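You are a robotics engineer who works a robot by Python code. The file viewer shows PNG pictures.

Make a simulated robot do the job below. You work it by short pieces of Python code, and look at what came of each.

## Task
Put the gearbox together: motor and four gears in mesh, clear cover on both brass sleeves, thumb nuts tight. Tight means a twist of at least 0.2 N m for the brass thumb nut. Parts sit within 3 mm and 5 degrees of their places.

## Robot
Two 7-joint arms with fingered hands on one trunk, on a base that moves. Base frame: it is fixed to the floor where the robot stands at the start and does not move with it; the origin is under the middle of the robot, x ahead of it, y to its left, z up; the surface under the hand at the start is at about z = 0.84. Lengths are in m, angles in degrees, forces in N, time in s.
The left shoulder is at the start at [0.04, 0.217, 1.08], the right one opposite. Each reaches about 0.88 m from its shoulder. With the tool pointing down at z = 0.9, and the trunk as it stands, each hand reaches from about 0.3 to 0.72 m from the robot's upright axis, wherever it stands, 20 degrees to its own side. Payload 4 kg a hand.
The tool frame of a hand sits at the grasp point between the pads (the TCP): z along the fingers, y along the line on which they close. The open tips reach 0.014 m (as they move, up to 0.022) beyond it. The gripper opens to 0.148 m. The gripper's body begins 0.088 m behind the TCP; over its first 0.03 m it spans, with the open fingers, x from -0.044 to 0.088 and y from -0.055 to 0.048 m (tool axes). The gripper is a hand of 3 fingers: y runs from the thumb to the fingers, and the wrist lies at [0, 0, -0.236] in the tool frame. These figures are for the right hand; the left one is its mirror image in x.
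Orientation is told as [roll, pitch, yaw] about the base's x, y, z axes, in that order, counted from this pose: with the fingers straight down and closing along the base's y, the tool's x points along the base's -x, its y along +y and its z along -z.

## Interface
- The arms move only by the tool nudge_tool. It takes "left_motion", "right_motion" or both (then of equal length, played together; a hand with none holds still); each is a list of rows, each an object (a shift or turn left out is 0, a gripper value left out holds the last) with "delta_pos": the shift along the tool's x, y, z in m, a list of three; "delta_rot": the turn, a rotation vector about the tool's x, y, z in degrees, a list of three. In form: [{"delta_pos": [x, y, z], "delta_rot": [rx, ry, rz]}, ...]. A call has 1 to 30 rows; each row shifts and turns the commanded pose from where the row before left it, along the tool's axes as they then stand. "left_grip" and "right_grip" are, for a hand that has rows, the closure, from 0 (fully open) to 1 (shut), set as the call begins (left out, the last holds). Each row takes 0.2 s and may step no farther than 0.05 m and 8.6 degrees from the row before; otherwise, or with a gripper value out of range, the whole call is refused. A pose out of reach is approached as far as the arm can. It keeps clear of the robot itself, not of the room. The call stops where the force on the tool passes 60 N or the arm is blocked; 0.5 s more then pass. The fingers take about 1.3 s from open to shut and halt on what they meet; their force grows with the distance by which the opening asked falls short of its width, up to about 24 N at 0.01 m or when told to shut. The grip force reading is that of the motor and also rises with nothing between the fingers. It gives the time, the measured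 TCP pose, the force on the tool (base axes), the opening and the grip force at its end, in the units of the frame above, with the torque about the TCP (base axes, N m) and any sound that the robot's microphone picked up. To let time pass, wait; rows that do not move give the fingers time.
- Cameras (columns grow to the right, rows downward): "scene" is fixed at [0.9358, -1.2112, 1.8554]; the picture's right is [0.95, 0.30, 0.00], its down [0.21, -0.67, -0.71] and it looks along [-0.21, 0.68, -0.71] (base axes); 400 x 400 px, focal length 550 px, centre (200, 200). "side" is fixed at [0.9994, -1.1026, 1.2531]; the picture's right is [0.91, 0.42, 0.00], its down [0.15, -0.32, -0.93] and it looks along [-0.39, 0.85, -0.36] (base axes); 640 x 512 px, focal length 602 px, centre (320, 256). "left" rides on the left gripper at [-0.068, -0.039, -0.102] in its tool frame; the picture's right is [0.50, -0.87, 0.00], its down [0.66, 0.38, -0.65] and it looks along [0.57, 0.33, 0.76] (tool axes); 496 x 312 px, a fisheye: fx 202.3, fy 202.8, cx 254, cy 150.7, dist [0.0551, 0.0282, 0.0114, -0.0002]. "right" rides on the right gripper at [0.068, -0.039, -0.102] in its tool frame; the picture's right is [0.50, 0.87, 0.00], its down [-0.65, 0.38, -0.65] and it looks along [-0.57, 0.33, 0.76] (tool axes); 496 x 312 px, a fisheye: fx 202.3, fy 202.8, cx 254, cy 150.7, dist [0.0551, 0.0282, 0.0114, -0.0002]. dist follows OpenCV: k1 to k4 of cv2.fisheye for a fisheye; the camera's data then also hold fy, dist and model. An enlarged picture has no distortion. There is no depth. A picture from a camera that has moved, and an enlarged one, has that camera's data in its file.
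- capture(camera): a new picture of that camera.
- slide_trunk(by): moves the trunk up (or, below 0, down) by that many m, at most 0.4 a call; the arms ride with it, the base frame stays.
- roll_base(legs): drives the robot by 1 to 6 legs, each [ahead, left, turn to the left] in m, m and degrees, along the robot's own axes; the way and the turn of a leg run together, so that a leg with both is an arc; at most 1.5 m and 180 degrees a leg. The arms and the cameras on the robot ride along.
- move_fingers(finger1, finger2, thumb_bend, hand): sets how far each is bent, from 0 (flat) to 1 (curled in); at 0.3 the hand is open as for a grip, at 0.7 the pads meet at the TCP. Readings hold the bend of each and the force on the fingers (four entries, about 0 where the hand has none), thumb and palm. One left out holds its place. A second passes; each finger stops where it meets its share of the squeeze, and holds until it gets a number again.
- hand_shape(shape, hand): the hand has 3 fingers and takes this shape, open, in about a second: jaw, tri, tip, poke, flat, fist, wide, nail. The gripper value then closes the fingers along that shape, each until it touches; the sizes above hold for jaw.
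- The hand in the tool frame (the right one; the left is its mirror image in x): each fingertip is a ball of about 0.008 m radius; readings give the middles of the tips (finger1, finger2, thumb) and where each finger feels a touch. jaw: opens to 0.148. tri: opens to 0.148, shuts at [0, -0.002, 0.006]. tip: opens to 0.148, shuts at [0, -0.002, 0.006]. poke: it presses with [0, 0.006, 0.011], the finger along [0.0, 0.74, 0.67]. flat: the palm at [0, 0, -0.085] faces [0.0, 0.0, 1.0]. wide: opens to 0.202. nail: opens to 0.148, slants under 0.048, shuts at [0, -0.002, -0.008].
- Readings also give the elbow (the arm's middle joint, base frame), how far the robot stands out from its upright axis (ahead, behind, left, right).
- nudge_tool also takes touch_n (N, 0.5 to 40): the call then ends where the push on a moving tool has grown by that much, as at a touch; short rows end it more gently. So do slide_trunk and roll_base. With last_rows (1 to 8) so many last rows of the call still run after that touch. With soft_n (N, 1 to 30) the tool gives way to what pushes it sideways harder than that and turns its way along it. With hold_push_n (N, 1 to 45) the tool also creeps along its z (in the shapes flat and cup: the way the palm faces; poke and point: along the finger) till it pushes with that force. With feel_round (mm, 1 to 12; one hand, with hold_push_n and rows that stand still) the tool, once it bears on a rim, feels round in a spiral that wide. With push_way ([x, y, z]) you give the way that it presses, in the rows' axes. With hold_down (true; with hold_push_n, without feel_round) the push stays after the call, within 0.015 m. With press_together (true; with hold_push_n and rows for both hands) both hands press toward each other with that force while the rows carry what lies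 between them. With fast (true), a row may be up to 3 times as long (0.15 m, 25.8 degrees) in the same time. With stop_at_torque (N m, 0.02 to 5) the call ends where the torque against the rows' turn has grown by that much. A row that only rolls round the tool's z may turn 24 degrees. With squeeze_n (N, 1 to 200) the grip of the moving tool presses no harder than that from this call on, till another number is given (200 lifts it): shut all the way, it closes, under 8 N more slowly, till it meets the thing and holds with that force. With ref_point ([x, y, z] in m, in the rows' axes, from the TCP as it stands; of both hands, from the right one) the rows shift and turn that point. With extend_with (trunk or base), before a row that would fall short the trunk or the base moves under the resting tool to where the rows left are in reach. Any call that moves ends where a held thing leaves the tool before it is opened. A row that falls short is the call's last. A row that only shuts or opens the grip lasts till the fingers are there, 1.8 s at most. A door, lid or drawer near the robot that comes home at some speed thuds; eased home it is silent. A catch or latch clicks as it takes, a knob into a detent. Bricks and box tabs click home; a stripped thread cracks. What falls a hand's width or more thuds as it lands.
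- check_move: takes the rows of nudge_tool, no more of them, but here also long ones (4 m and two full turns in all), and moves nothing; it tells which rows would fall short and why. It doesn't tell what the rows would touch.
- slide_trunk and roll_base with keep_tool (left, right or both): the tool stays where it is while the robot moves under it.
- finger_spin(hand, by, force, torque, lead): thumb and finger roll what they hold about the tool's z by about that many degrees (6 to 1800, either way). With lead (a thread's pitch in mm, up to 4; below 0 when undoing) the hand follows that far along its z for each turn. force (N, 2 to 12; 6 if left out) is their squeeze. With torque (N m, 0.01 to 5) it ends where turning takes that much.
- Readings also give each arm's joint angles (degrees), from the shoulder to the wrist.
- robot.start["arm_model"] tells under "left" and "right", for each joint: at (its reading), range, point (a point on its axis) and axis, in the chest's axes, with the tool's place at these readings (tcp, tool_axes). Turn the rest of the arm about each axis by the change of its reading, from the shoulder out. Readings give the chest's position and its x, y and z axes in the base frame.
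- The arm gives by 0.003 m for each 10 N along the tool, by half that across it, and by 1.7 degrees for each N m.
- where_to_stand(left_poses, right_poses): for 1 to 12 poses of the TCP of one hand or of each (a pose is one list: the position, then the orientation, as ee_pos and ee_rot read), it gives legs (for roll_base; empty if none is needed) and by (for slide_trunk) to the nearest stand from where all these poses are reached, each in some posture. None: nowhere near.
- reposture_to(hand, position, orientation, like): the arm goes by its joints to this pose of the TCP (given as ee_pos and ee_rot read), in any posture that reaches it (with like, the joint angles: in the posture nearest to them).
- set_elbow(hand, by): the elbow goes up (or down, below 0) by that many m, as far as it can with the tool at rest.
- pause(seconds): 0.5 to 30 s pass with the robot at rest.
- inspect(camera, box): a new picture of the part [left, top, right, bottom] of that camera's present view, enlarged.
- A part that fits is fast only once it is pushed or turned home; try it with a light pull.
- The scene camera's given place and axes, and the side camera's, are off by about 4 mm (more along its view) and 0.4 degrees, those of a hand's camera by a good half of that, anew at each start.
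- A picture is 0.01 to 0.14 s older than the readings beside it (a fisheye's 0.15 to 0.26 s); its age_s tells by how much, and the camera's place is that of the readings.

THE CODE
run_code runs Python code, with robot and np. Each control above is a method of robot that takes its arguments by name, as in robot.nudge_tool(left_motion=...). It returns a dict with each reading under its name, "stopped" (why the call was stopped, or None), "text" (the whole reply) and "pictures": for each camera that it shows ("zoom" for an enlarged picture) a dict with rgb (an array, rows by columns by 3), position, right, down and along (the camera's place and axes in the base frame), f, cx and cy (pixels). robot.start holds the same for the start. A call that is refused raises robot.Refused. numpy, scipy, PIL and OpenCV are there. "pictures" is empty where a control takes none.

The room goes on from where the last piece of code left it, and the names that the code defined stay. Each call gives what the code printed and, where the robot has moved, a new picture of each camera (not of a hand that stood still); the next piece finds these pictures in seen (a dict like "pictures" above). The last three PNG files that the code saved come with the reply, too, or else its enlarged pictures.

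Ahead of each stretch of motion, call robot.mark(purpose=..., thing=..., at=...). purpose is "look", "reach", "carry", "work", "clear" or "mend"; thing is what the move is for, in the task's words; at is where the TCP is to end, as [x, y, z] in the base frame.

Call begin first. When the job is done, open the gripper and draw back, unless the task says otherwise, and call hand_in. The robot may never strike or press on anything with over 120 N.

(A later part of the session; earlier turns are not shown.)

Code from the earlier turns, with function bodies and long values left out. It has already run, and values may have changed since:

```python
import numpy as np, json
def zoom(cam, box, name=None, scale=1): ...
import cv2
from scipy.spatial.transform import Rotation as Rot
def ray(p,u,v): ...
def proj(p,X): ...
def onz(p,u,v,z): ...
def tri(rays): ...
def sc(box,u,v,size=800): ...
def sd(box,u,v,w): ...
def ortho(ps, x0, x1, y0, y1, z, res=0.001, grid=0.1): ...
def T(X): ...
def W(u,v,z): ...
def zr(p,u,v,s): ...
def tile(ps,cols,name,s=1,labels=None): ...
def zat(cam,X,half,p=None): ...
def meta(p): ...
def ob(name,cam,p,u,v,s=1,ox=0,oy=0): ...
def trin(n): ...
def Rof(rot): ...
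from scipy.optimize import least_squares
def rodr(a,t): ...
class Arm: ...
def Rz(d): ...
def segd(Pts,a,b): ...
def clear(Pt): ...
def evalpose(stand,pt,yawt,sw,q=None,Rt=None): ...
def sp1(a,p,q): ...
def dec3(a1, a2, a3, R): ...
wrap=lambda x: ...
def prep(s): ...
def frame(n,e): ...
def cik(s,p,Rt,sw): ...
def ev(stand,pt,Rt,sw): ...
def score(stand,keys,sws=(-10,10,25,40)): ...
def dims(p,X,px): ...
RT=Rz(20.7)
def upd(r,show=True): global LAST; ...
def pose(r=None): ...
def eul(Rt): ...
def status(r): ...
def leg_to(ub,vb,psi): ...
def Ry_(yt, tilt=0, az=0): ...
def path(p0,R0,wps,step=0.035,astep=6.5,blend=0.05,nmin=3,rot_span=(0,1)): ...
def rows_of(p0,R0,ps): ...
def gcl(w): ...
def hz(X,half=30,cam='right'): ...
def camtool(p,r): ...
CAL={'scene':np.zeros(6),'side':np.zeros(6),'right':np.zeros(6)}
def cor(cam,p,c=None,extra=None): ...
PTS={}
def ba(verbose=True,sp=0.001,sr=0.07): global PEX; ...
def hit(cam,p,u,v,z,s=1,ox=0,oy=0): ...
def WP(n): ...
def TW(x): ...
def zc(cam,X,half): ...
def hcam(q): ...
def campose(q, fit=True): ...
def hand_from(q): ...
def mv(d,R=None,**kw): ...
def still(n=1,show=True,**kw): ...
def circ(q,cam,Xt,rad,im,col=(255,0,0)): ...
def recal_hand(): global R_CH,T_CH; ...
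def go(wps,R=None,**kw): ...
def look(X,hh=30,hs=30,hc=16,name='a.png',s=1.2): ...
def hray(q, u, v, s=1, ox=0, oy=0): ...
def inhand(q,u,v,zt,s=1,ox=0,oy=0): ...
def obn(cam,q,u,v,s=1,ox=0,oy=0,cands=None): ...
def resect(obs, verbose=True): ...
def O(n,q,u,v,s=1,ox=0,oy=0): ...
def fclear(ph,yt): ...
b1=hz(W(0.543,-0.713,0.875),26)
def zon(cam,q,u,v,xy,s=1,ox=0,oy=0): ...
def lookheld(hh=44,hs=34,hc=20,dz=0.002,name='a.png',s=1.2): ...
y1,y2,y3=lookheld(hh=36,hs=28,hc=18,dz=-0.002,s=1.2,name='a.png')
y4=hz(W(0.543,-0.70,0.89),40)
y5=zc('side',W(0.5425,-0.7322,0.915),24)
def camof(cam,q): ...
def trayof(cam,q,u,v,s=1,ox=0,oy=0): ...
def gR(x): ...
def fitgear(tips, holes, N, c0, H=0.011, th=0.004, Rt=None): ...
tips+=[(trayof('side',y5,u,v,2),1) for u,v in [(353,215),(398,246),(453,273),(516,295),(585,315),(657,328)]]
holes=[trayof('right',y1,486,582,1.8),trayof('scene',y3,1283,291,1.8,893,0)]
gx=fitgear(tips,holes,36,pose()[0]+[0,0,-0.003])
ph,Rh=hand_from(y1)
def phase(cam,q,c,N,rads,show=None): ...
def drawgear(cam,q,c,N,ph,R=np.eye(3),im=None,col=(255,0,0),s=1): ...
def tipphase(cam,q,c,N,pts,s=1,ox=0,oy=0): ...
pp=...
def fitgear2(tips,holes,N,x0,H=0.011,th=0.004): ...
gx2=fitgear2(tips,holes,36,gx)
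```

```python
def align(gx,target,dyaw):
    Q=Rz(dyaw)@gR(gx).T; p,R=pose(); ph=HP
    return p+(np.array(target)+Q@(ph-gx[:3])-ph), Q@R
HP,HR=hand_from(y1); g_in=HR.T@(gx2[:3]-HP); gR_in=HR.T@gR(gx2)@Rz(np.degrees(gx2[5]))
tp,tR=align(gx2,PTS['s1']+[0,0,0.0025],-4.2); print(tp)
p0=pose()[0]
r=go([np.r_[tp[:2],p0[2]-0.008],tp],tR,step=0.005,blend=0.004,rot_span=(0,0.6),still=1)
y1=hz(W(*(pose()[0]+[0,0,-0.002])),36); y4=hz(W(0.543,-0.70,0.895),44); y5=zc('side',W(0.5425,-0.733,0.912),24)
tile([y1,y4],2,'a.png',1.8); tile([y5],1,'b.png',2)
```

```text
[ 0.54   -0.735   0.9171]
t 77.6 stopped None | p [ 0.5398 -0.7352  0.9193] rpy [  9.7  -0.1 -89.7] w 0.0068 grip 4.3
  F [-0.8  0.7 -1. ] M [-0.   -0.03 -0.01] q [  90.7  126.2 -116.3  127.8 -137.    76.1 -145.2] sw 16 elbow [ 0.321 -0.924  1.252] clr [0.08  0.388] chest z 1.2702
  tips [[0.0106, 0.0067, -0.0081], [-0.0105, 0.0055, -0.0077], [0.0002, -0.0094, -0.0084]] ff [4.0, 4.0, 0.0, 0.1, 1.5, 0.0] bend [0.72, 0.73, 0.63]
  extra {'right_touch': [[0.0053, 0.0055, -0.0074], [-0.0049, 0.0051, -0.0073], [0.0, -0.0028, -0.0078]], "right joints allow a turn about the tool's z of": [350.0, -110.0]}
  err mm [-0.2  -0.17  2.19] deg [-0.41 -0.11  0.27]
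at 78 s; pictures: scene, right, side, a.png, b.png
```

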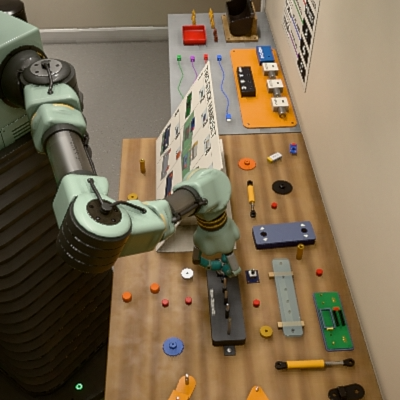

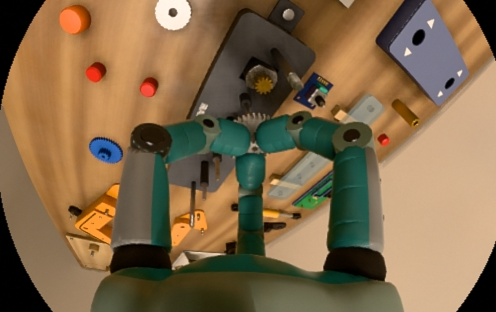

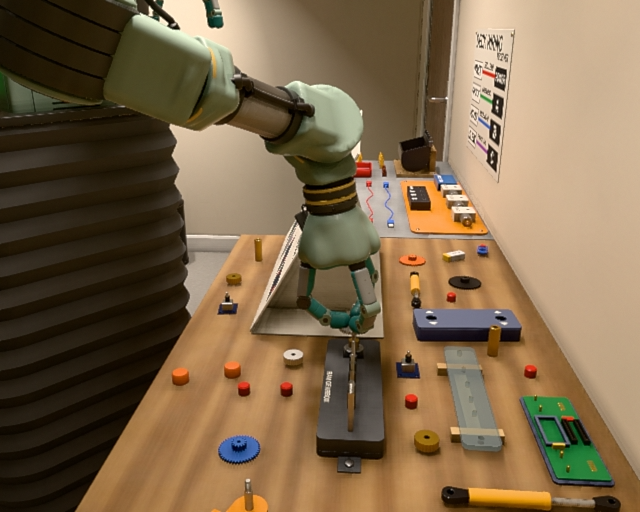

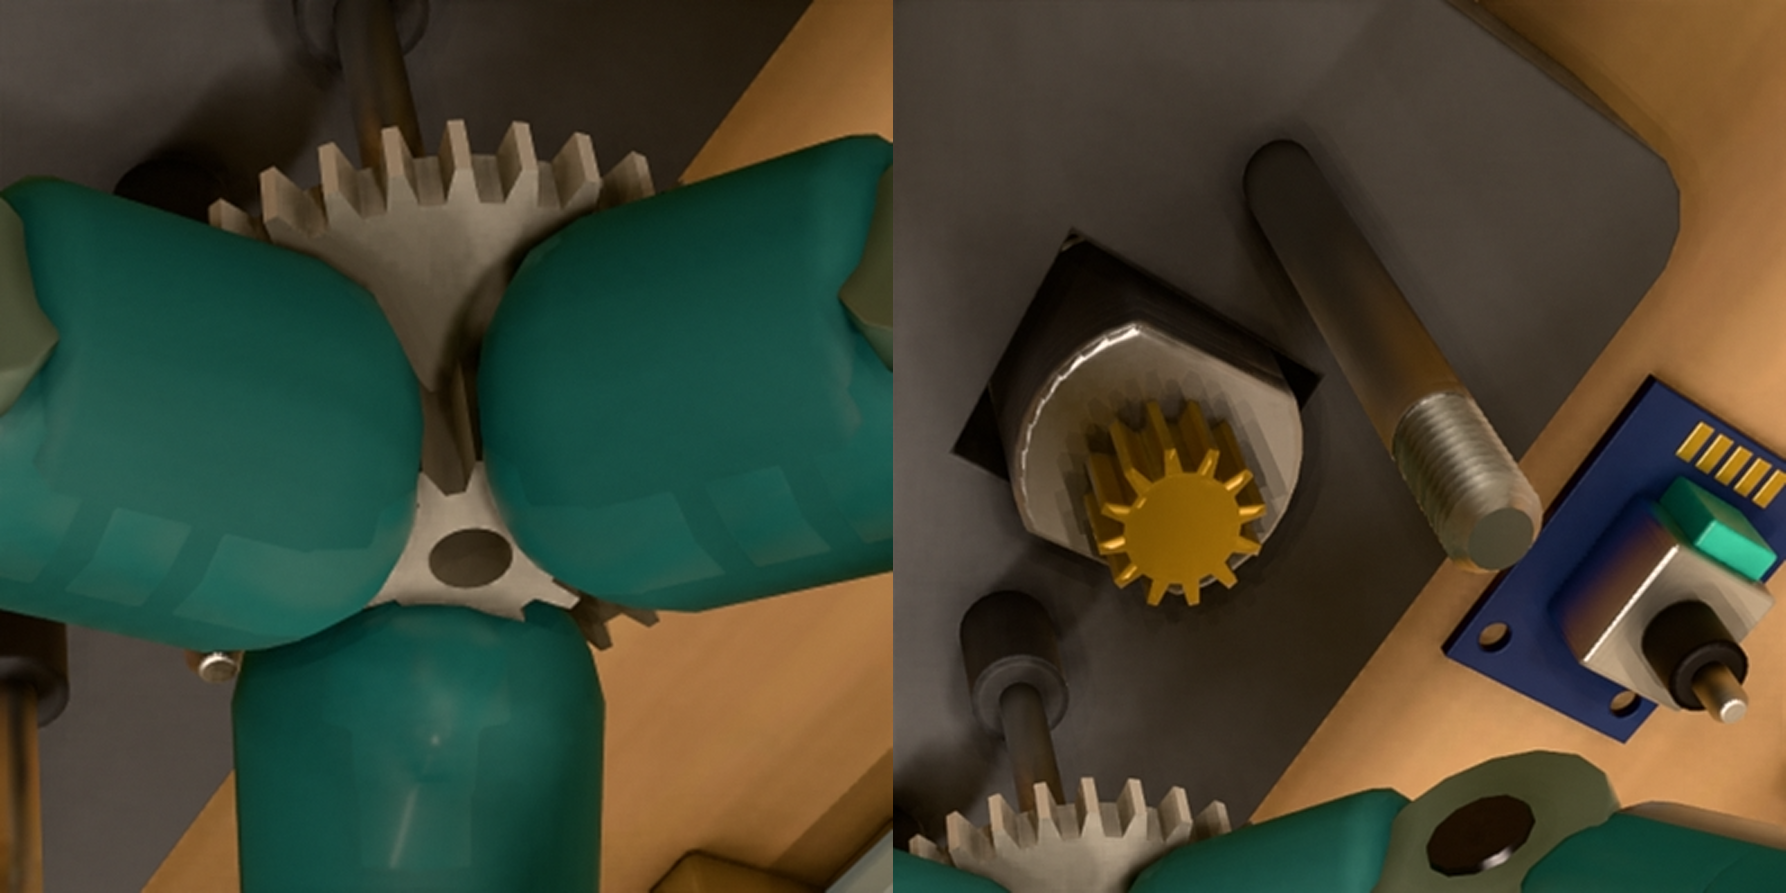

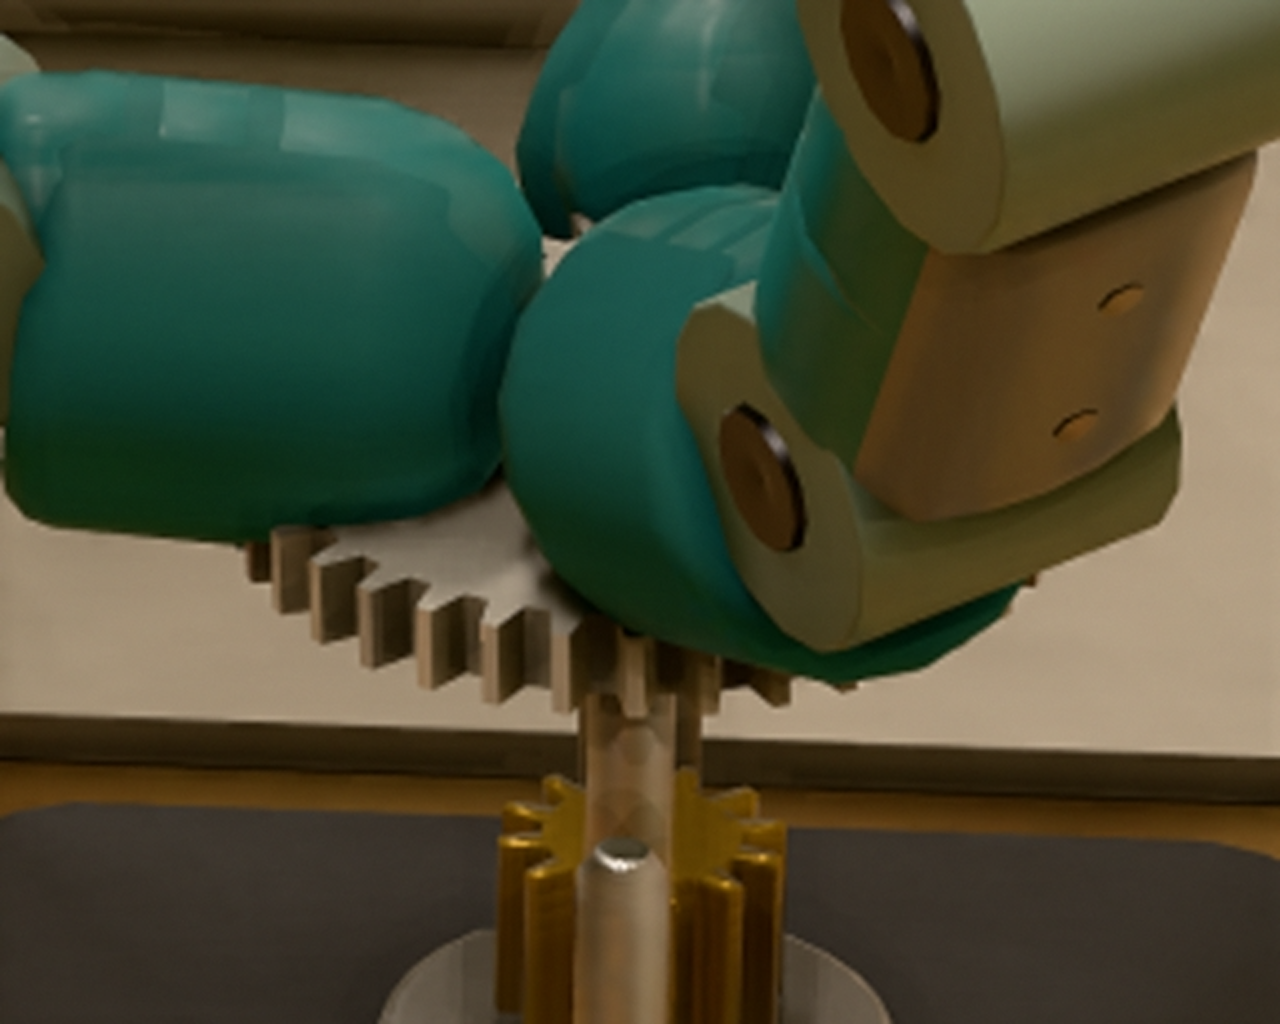

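```python
HP,HR=resect([O('studF',y4,1499,538,1.8,893,0),O('pinion',y4,1181,526,1.8,893,0),O('pFL',y4,1073,227,1.8,893,0),O('pFR',y4,1323,374,1.8,893,0),O('pNL',y4,950,452,1.8,893,0),O('s2',y1,217,666,1.8)])
print('pred',HP+HR@g_in)
tips=[(trayof('right',y1,u,v,1.8),0) for u,v in [(216,202),(266,169),(325,144),(390,128),(456,121),(521,123),(584,133),(638,153)]]
tips+=[(trayof('right',y1,u,v,1.8),1) for u,v in [(269,220),(332,192),(397,175),(463,168),(529,168),(592,179),(656,620),(607,644)]]
tips+=[(trayof('side',y5,u,v,2),0) for u,v in [(253,581),(278,612),(317,641),(367,666),(425,687),(492,702),(563,711),(637,714),(710,713),(782,704),(850,687)]]
tips+=[(trayof('side',y5,u,v,2),1) for u,v in [(315,562),(365,588),(424,607),(491,622),(562,632),(636,637)]]
holes=[trayof('right',y1,470,558,1.8)]
gx=fitgear(tips,holes,36,gx2[:3]-[0,0,0.016],H=0.0118,Rt=0.0188); print('to shaft',(PTS['s1']-gx[:3])*1000)
print('side check s2',proj(cor('side',y5),WP('s2'))*2)
```

```text
pose fix [0.73 0.94 0.31] [-0.   -0.05  0.02] res mm [0.19 0.21 0.15 0.05 0.25 0.08]
pred [ 0.5423 -0.7332  0.9135]
gear bottom [ 0.543  -0.7332  0.9129] axis [-2.3 -1.3] phase -0.37 res [0.03 0.1  0.07 0.03 0.06 0.06 0.13 0.06 0.12 0.08 0.09 0.04 0.13 0.15
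 0.07 0.14 0.14 0.06 0.05 0.04 0.06 0.02 0.05 0.06 0.04 0.07 0.03 0.02
 0.03 0.05 0.08 0.06 0.08 0.39]
to shaft [-0.4762  0.2499 -2.8935]
side check s2 [621.2952 853.294 ]
at 78 s; pictures: none, as the robot has not moved
```

```python
g_half=gx.copy(); g_half[3:5]*=0.6
tp,tR=align(g_half,np.r_[PTS['s1'][:2],gx[2]-0.001],0.1)
r=go([tp,tp+[0,0,-0.036]],tR,step=0.002,blend=0.001,rot_span=(0,0.12),touch_n=2.5)
y1=hz(W(*(pose()[0]+[0,0.004,-0.002])),36); y5=zc('side',W(0.5425,-0.733,pose()[0][2]),30); y3=zc('scene',W(0.5425,-0.733,pose()[0][2]),18)
tile([y1,y5,y3],3,'a.png',1)
```

```text
t 82.1 stopped None | p [ 0.5396 -0.7338  0.8807] rpy [  8.6  -0.7 -89.8] w 0.0064 grip 3.5
  F [ 0.7 -1.5  0.3] M [-0.   -0.01  0.  ] q [  92.7  123.  -124.7  124.3 -139.    71.1 -141.2] sw 21 elbow [ 0.336 -0.917  1.246] clr [0.068 0.374] chest z 1.2702
  tips [[0.0107, 0.0062, -0.0086], [-0.0105, 0.0055, -0.0077], [0.0002, -0.0094, -0.0084]] ff [3.5, 4.8, 0.0, 0.1, 1.4, 0.0] bend [0.72, 0.72, 0.63]
  extra {'right_touch': [[0.0054, 0.0046, -0.0062], [-0.0064, 0.0056, -0.0059], [0.0002, -0.0023, -0.0084]], "right joints allow a turn about the tool's z of": [350.0, -110.0]}
  err mm [ 0.11  1.05 -1.67] deg [ 0.19 -0.29 -0.21]
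at 82 s; pictures: scene, right, side, a.png
```

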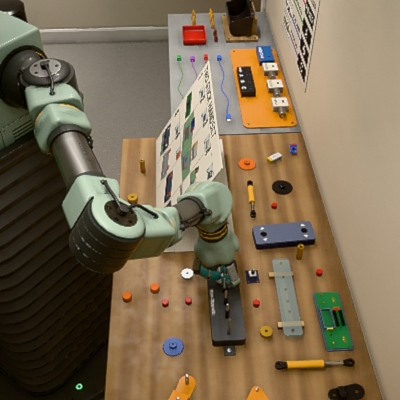

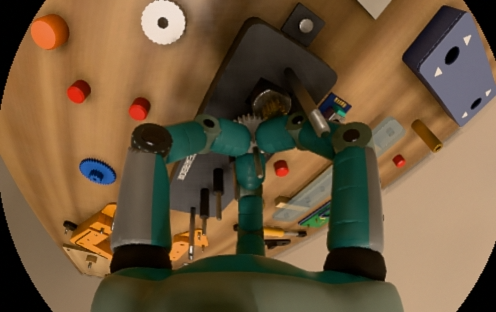

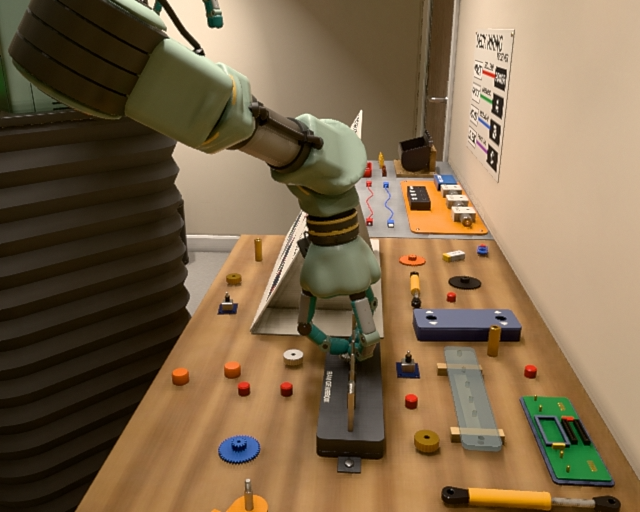

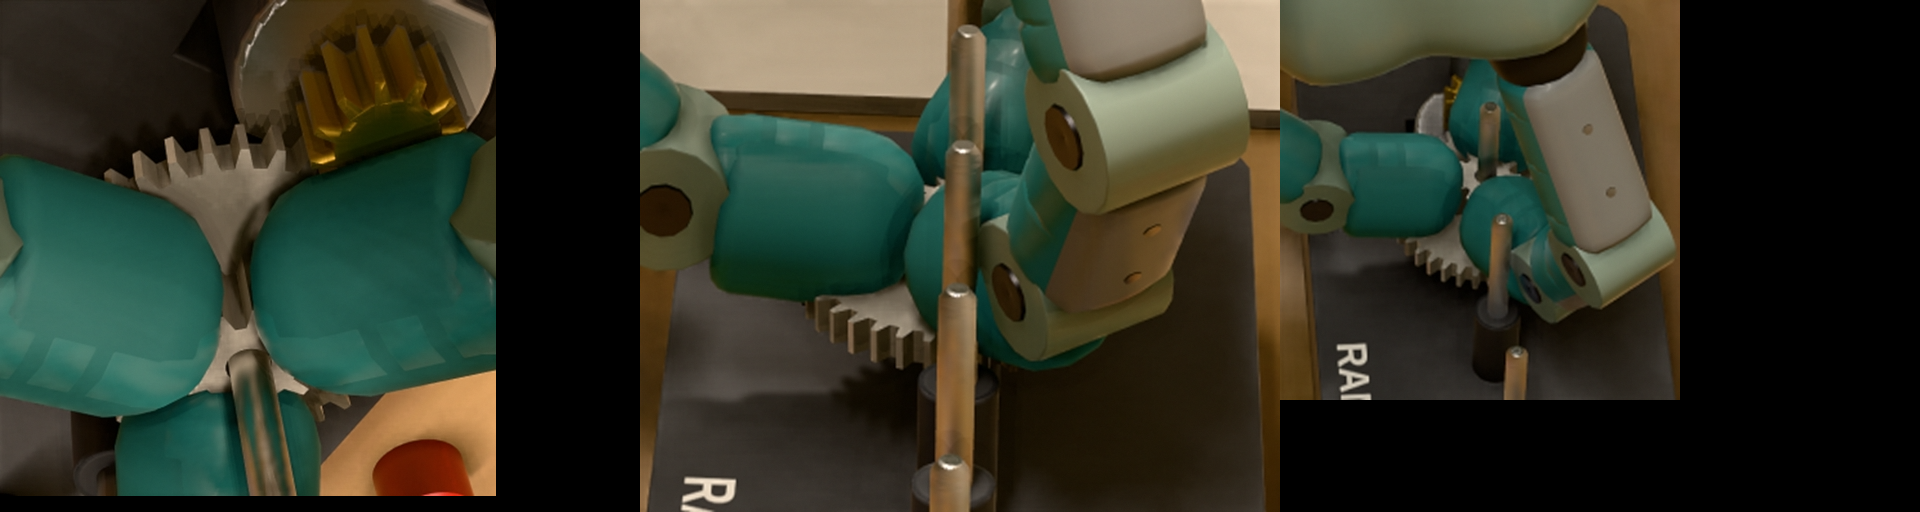

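```python
robot.mark(purpose='clear',thing='white gear',at=W(0.54,-0.734,0.94).tolist())
r=still(1,right_grip=gcl(0.022),show=False)
p0=pose()[0]
r=go([p0+[0,0,0.06]],step=0.014)
robot.mark(purpose='reach',thing='blue gear',at=W(0.4266,-0.875,0.843).tolist())
wp=[(0.46,-0.835,0.945),(0.4266,-0.875,0.91),(0.4266,-0.875,0.866)]
r=go(wp,Ry_(214),step=0.02,rot_span=(0,0.75),blend=0.03,width=0.022)
y1,y2,y3=look(PTS['blue'],hh=30,hs=50,hc=20,s=1)
e1=zc('side',W(0.5425,-0.725,0.88),30); e2=zc('scene',W(0.5425,-0.725,0.88),17); e3=hz(W(0.5425,-0.725,0.88),24); tile([e1,e2,e3],3,'b.png',1)
```

```text
t 85.3 stopped None | p [ 0.5393 -0.7322  0.9423] rpy [  8.6  -0.7 -89.7] w 0.022 grip 0.0
  F [ 0.3 -0.2 -0.2] M [ 0.04  0.01 -0.01] q [  86.8  125.8 -110.   128.9 -133.4   78.8 -146.6] sw 16 elbow [ 0.322 -0.926  1.274] clr [0.085 0.382] chest z 1.2703
  tips [[0.0169, 0.0099, -0.0081], [-0.0158, 0.0099, -0.0082], [0.0002, -0.0185, -0.0083]] ff [0.0, 0.1, 0.0, 0.0, 0.0, 0.0] bend [0.69, 0.7, 0.58]
  extra {"right joints allow a turn about the tool's z of": [350.0, -110.0]}
  err mm [-0.29  1.5   0.3 ] deg [0. 0. 0.]
t 88.8 stopped None | p [ 0.4277 -0.8757  0.8659] rpy [  -0.1   -0.2 -146.2] w 0.022 grip 0.0
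  F [ 0.7 -0.2  0.2] M [-0.04 -0.03  0.  ] q [  80.6  139.  -128.1  114.4 -118.3   55.  -111.6] sw 38 elbow [ 0.235 -0.94   1.298] clr [0.223 0.468] chest z 1.2727
  tips [[0.0169, 0.0099, -0.0081], [-0.0158, 0.0099, -0.0082], [0.0002, -0.0185, -0.0083]] ff [0.0, 0.0, 0.0, 0.0, 0.1, 0.1] bend [0.69, 0.7, 0.58]
  extra {"right joints allow a turn about the tool's z of": [290.0, -150.0]}
  err mm [ 1.07 -0.7  -0.1 ] deg [-0.03  0.22 -0.2 ]
at 89 s; pictures: scene, right, side, a.png, b.png
```

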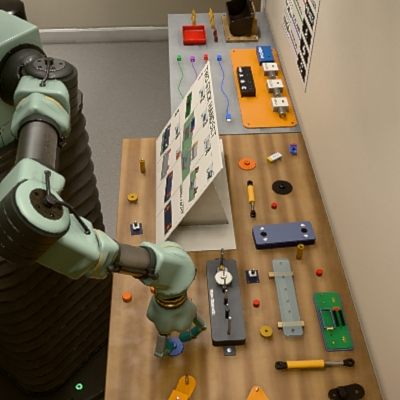

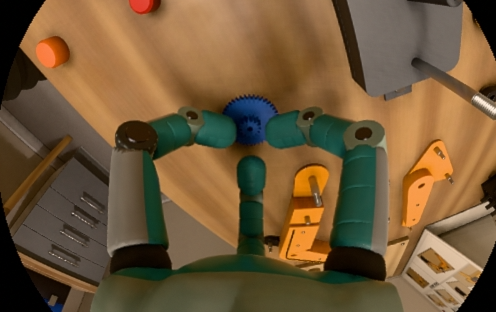

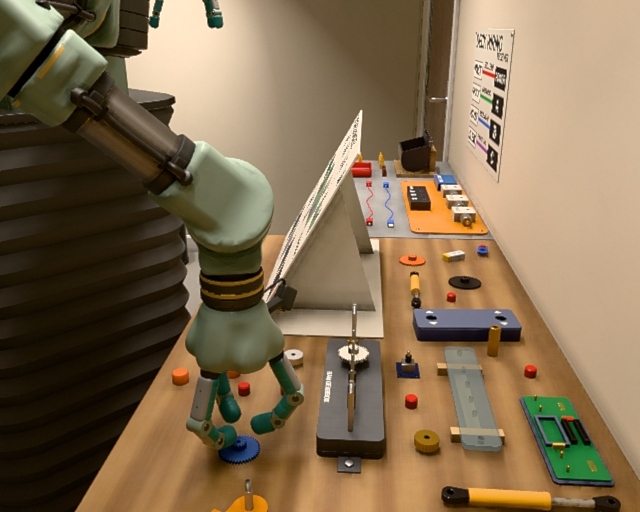

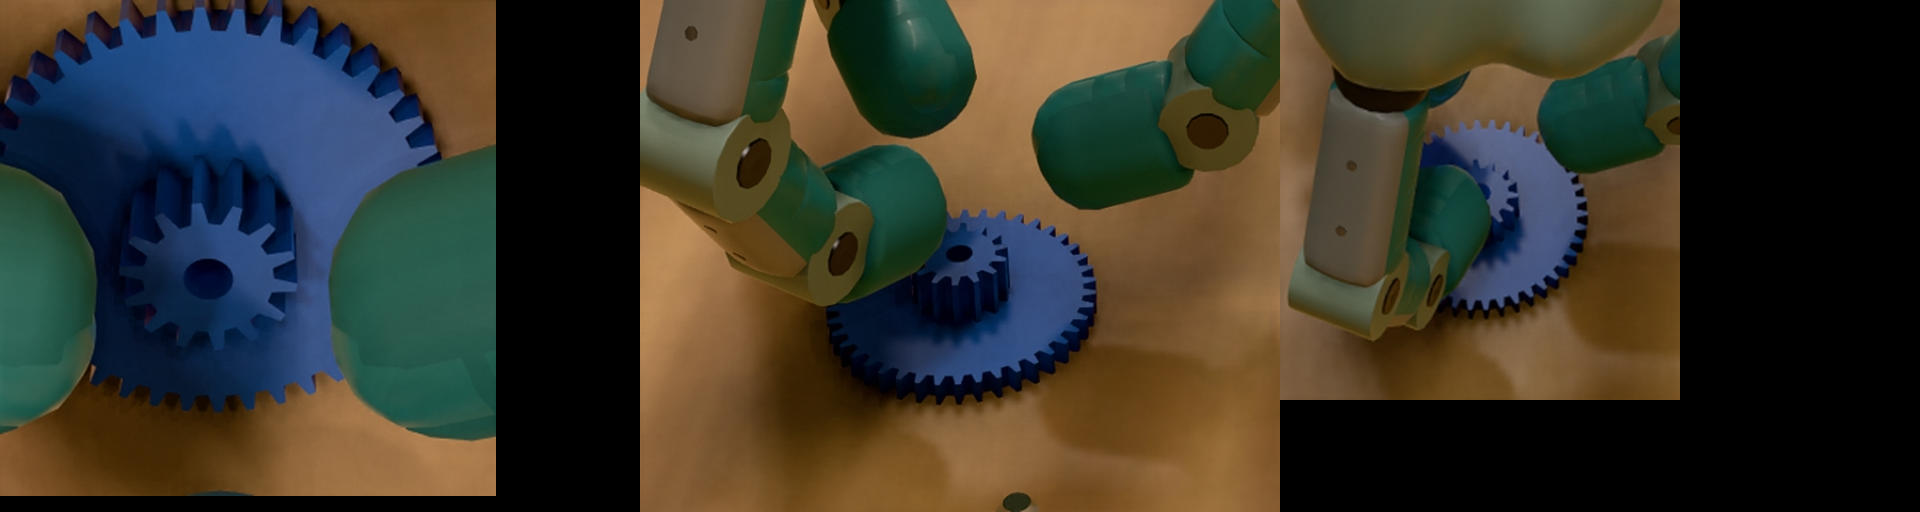

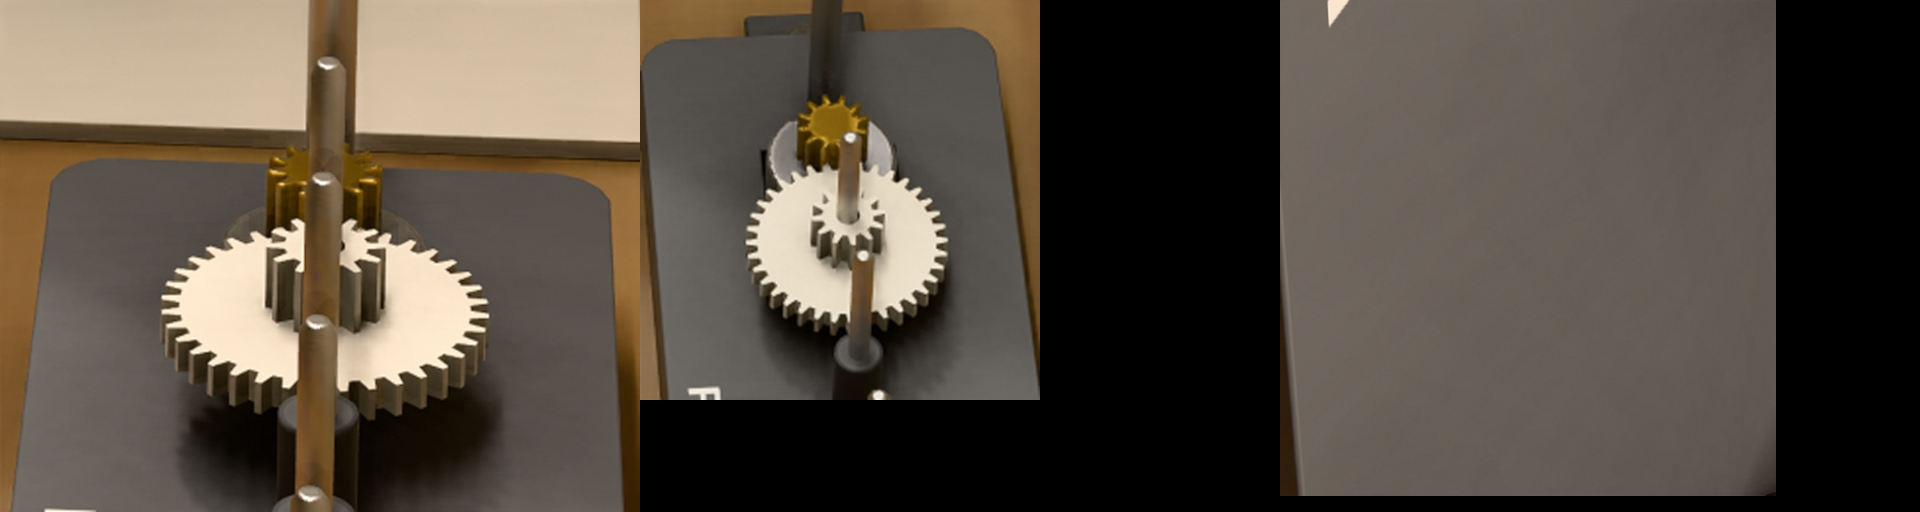

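```python
sN=hz(WP('studN'),16)
ph,Rh=resect([O('blue',y1,208,279)]); print(ph,pose()[0])
def pick(target,ph,Rh,depth=0.028,sq=4.5,push=3.5):
    ball=ph+Rh@np.array([0,0,-0.009]); d=np.array(target)-ball; print('to part',np.round(d*1000,1)); d[2]=0; p0=pose()[0]
    r=go([p0+d+[0,0,-0.008],p0+d+[0,0,-depth]],step=0.003,blend=0.003,touch_n=3)
    return r
r=pick(PTS['blue'],ph,Rh)
tch=r.get('right_touch'); print(tch)
if r['stopped'] and pose()[0][2]<0.848:
    r=still(2,hold_push_n=4,show=False)
    r=still(6,hold_push_n=3.5,right_grip=1.0,squeeze_n=5)
y1,y2,y3=look(PTS['blue'],hh=30,hs=50,hc=20,s=1); tile([sN],1,'b.png')
```

```text
pose fix [ 2.18  0.19 -0.86] [ 0.02 -0.02  0.01] res mm [0.03]
[ 0.4278 -0.8749  0.866 ] [ 0.4277 -0.8757  0.8659]
to part [ -1.3  -0.9 -24.2]
t 91.4 stopped stopped in row 11 (right hand): the force on the tool changed by as much as was asked; the commanded pose now lies on the row's line, as far along as the tool got | p [ 0.4248 -0.8775  0.8445] rpy [  -0.1   -0.2 -146.2] w 0.0221 grip 0.1
  F [-0.5  0.4  1.1] M [-0.02 -0.    0.02] q [  81.1  136.2 -133.3  111.9 -118.2   49.1 -108.3] sw 43 elbow [ 0.252 -0.938  1.296] clr [0.222 0.457] chest z 1.2736
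  tips [[0.0161, 0.0095, -0.0082], [-0.0158, 0.0099, -0.0082], [0.0002, -0.0185, -0.0083]] ff [0.2, 0.1, 0.0, 0.0, 0.5, 0.0] bend [0.7, 0.7, 0.58]
  extra {'right_touch': [[0.017, 0.0097, 0.0006], None, [-0.0006, -0.0191, 0.0005]], "right joints allow a turn about the tool's z of": [290.0, -150.0], 'stopped in row 11 (right hand)': "the force on the tool changed by as much as was asked; the commanded pose now lies on the row's line, as far along as the tool got"}
  err mm [-1.55 -0.88  6.6 ] deg [0. 0. 0.]
[[0.017, 0.0097, 0.0006], None, [-0.0006, -0.0191, 0.0005]]
t 93.7 stopped None | p [ 0.4253 -0.8767  0.8427] rpy [  -0.1   -0.2 -146.2] w 0.0111 grip 5.1
  F [-1.2 -0.5  1.2] M [0.03 0.02 0.  ] q [  81.3  136.2 -133.6  111.8 -118.3   48.9 -108.2] sw 43 elbow [ 0.251 -0.937  1.293] clr [0.22  0.457] chest z 1.2735
  tips [[0.0113, 0.0068, -0.0091], [-0.0112, 0.006, -0.0096], [-0.001, -0.0122, -0.0092]] ff [4.4, 4.1, 0.0, 0.0, 5.0, 0.1] bend [0.73, 0.73, 0.61]
  extra {'left_mean force': [0.04, -0.09, -0.02], 'right_mean force': [0.19, 0.18, 2.93], 'right_touch': [[0.0071, 0.0035, -0.0083], [-0.007, 0.0036, -0.0086], [0.0, -0.0081, -0.0053]], "right joints allow a turn about the tool's z of": [290.0, -150.0]}
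at 94 s; pictures: scene, right, side, a.png, b.png
```

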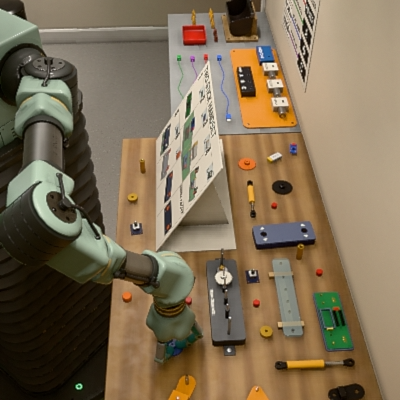

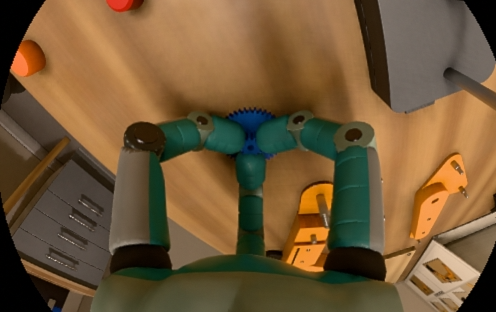

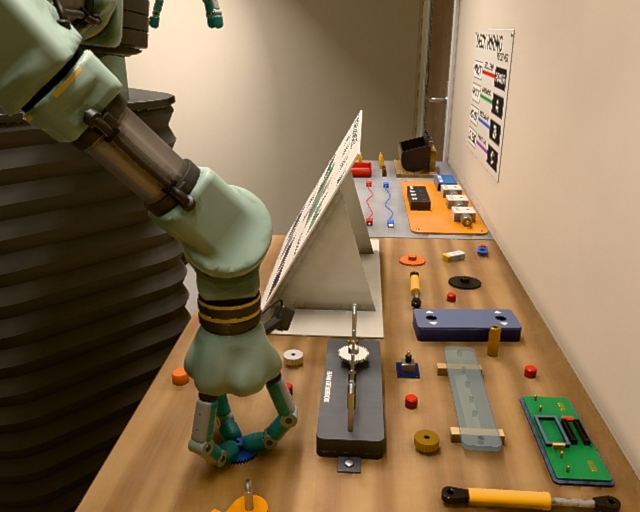

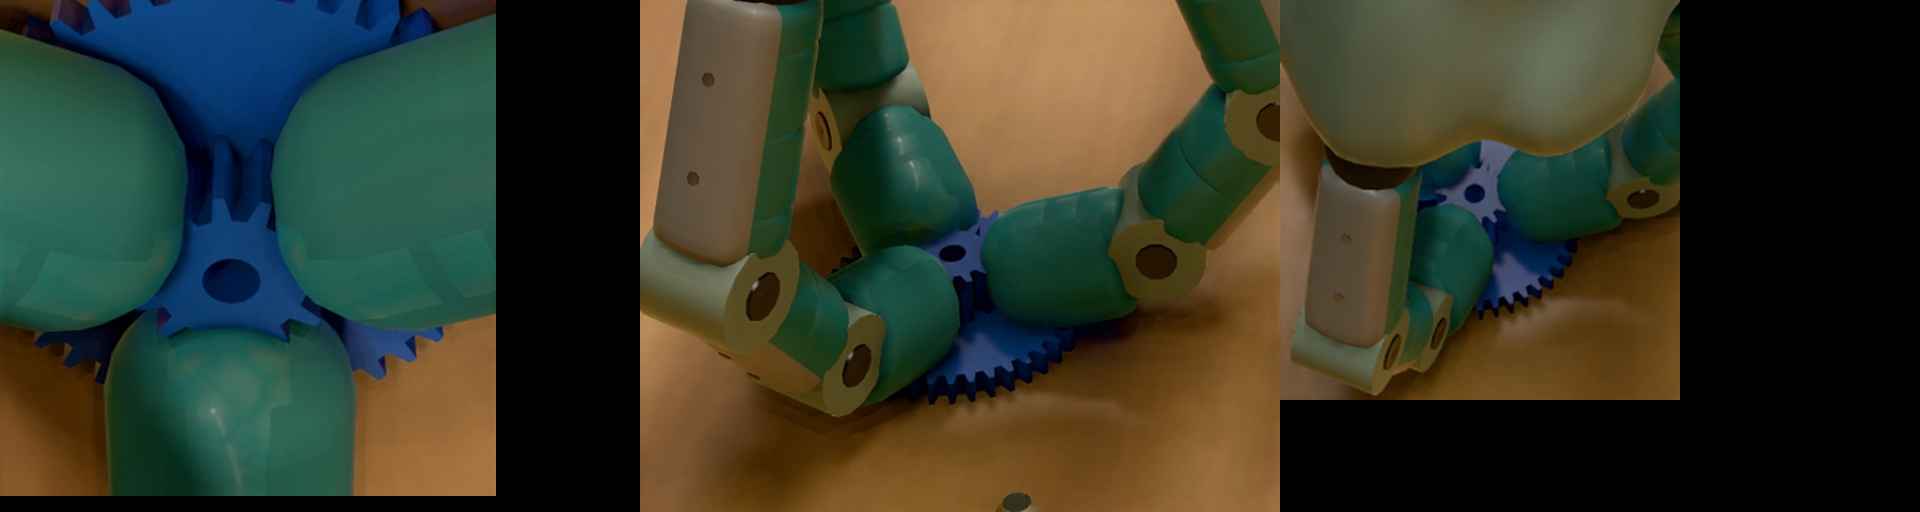

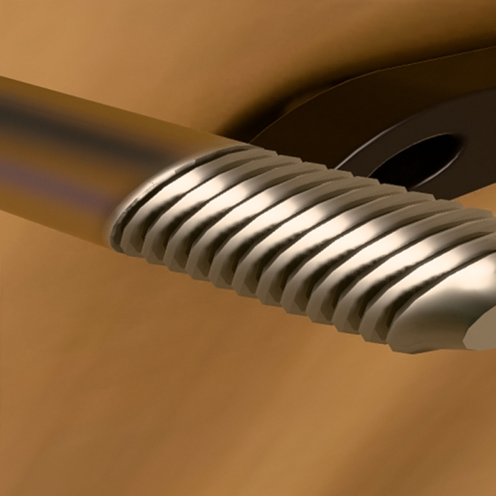

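```python
robot.mark(purpose='carry',thing='blue gear',at=W(0.5424,-0.760,0.884).tolist())
p0=pose()[0]
r=go([p0+[0,0,0.012]],step=0.005,show=False)
r=go([np.r_[p0[:2],0.94],(0.5424,-0.7605,0.942),(0.5424,-0.7605,0.921)],Ry_(210),step=0.018,blend=0.025)
y1=hz(W(*(pose()[0]+[0,0,-0.002])),40); y4=hz(W(0.543,-0.72,0.89),44); y5=zc('side',W(0.5425,-0.76,0.916),28); y3=zc('scene',W(0.5425,-0.76,0.918),18)
tile([y1,y4],2,'a.png',1.8); tile([y5,y3],2,'b.png',1.5)
```

```text
t 99.0 stopped None | p [ 0.5385 -0.7597  0.9194] rpy [   0.1    0.3 -149.8] w 0.0108 grip 4.9
  F [ 0.6 -0.  -0.5] M [ 0.02 -0.02 -0.01] q [  61.2  119.  -103.9  118.3 -112.3   56.9  -86.5] sw 38 elbow [ 0.372 -0.893  1.34 ] clr [0.096 0.336] chest z 1.2748
  tips [[0.0112, 0.0072, -0.0086], [-0.0112, 0.006, -0.0096], [0.0006, -0.0117, -0.009]] ff [4.1, 3.5, 0.0, 0.0, 3.8, 0.0] bend [0.72, 0.73, 0.61]
  extra {'right_touch': [[0.0055, 0.0034, -0.0081], [-0.0061, 0.0026, -0.0082], [-0.0003, -0.0075, -0.0082]], "right joints allow a turn about the tool's z of": [300.0, -90.0]}
  err mm [-3.87  0.8  -1.6 ] deg [ 0.06 -0.31  0.2 ]
at 99 s; pictures: scene, right, side, a.png, b.png
```

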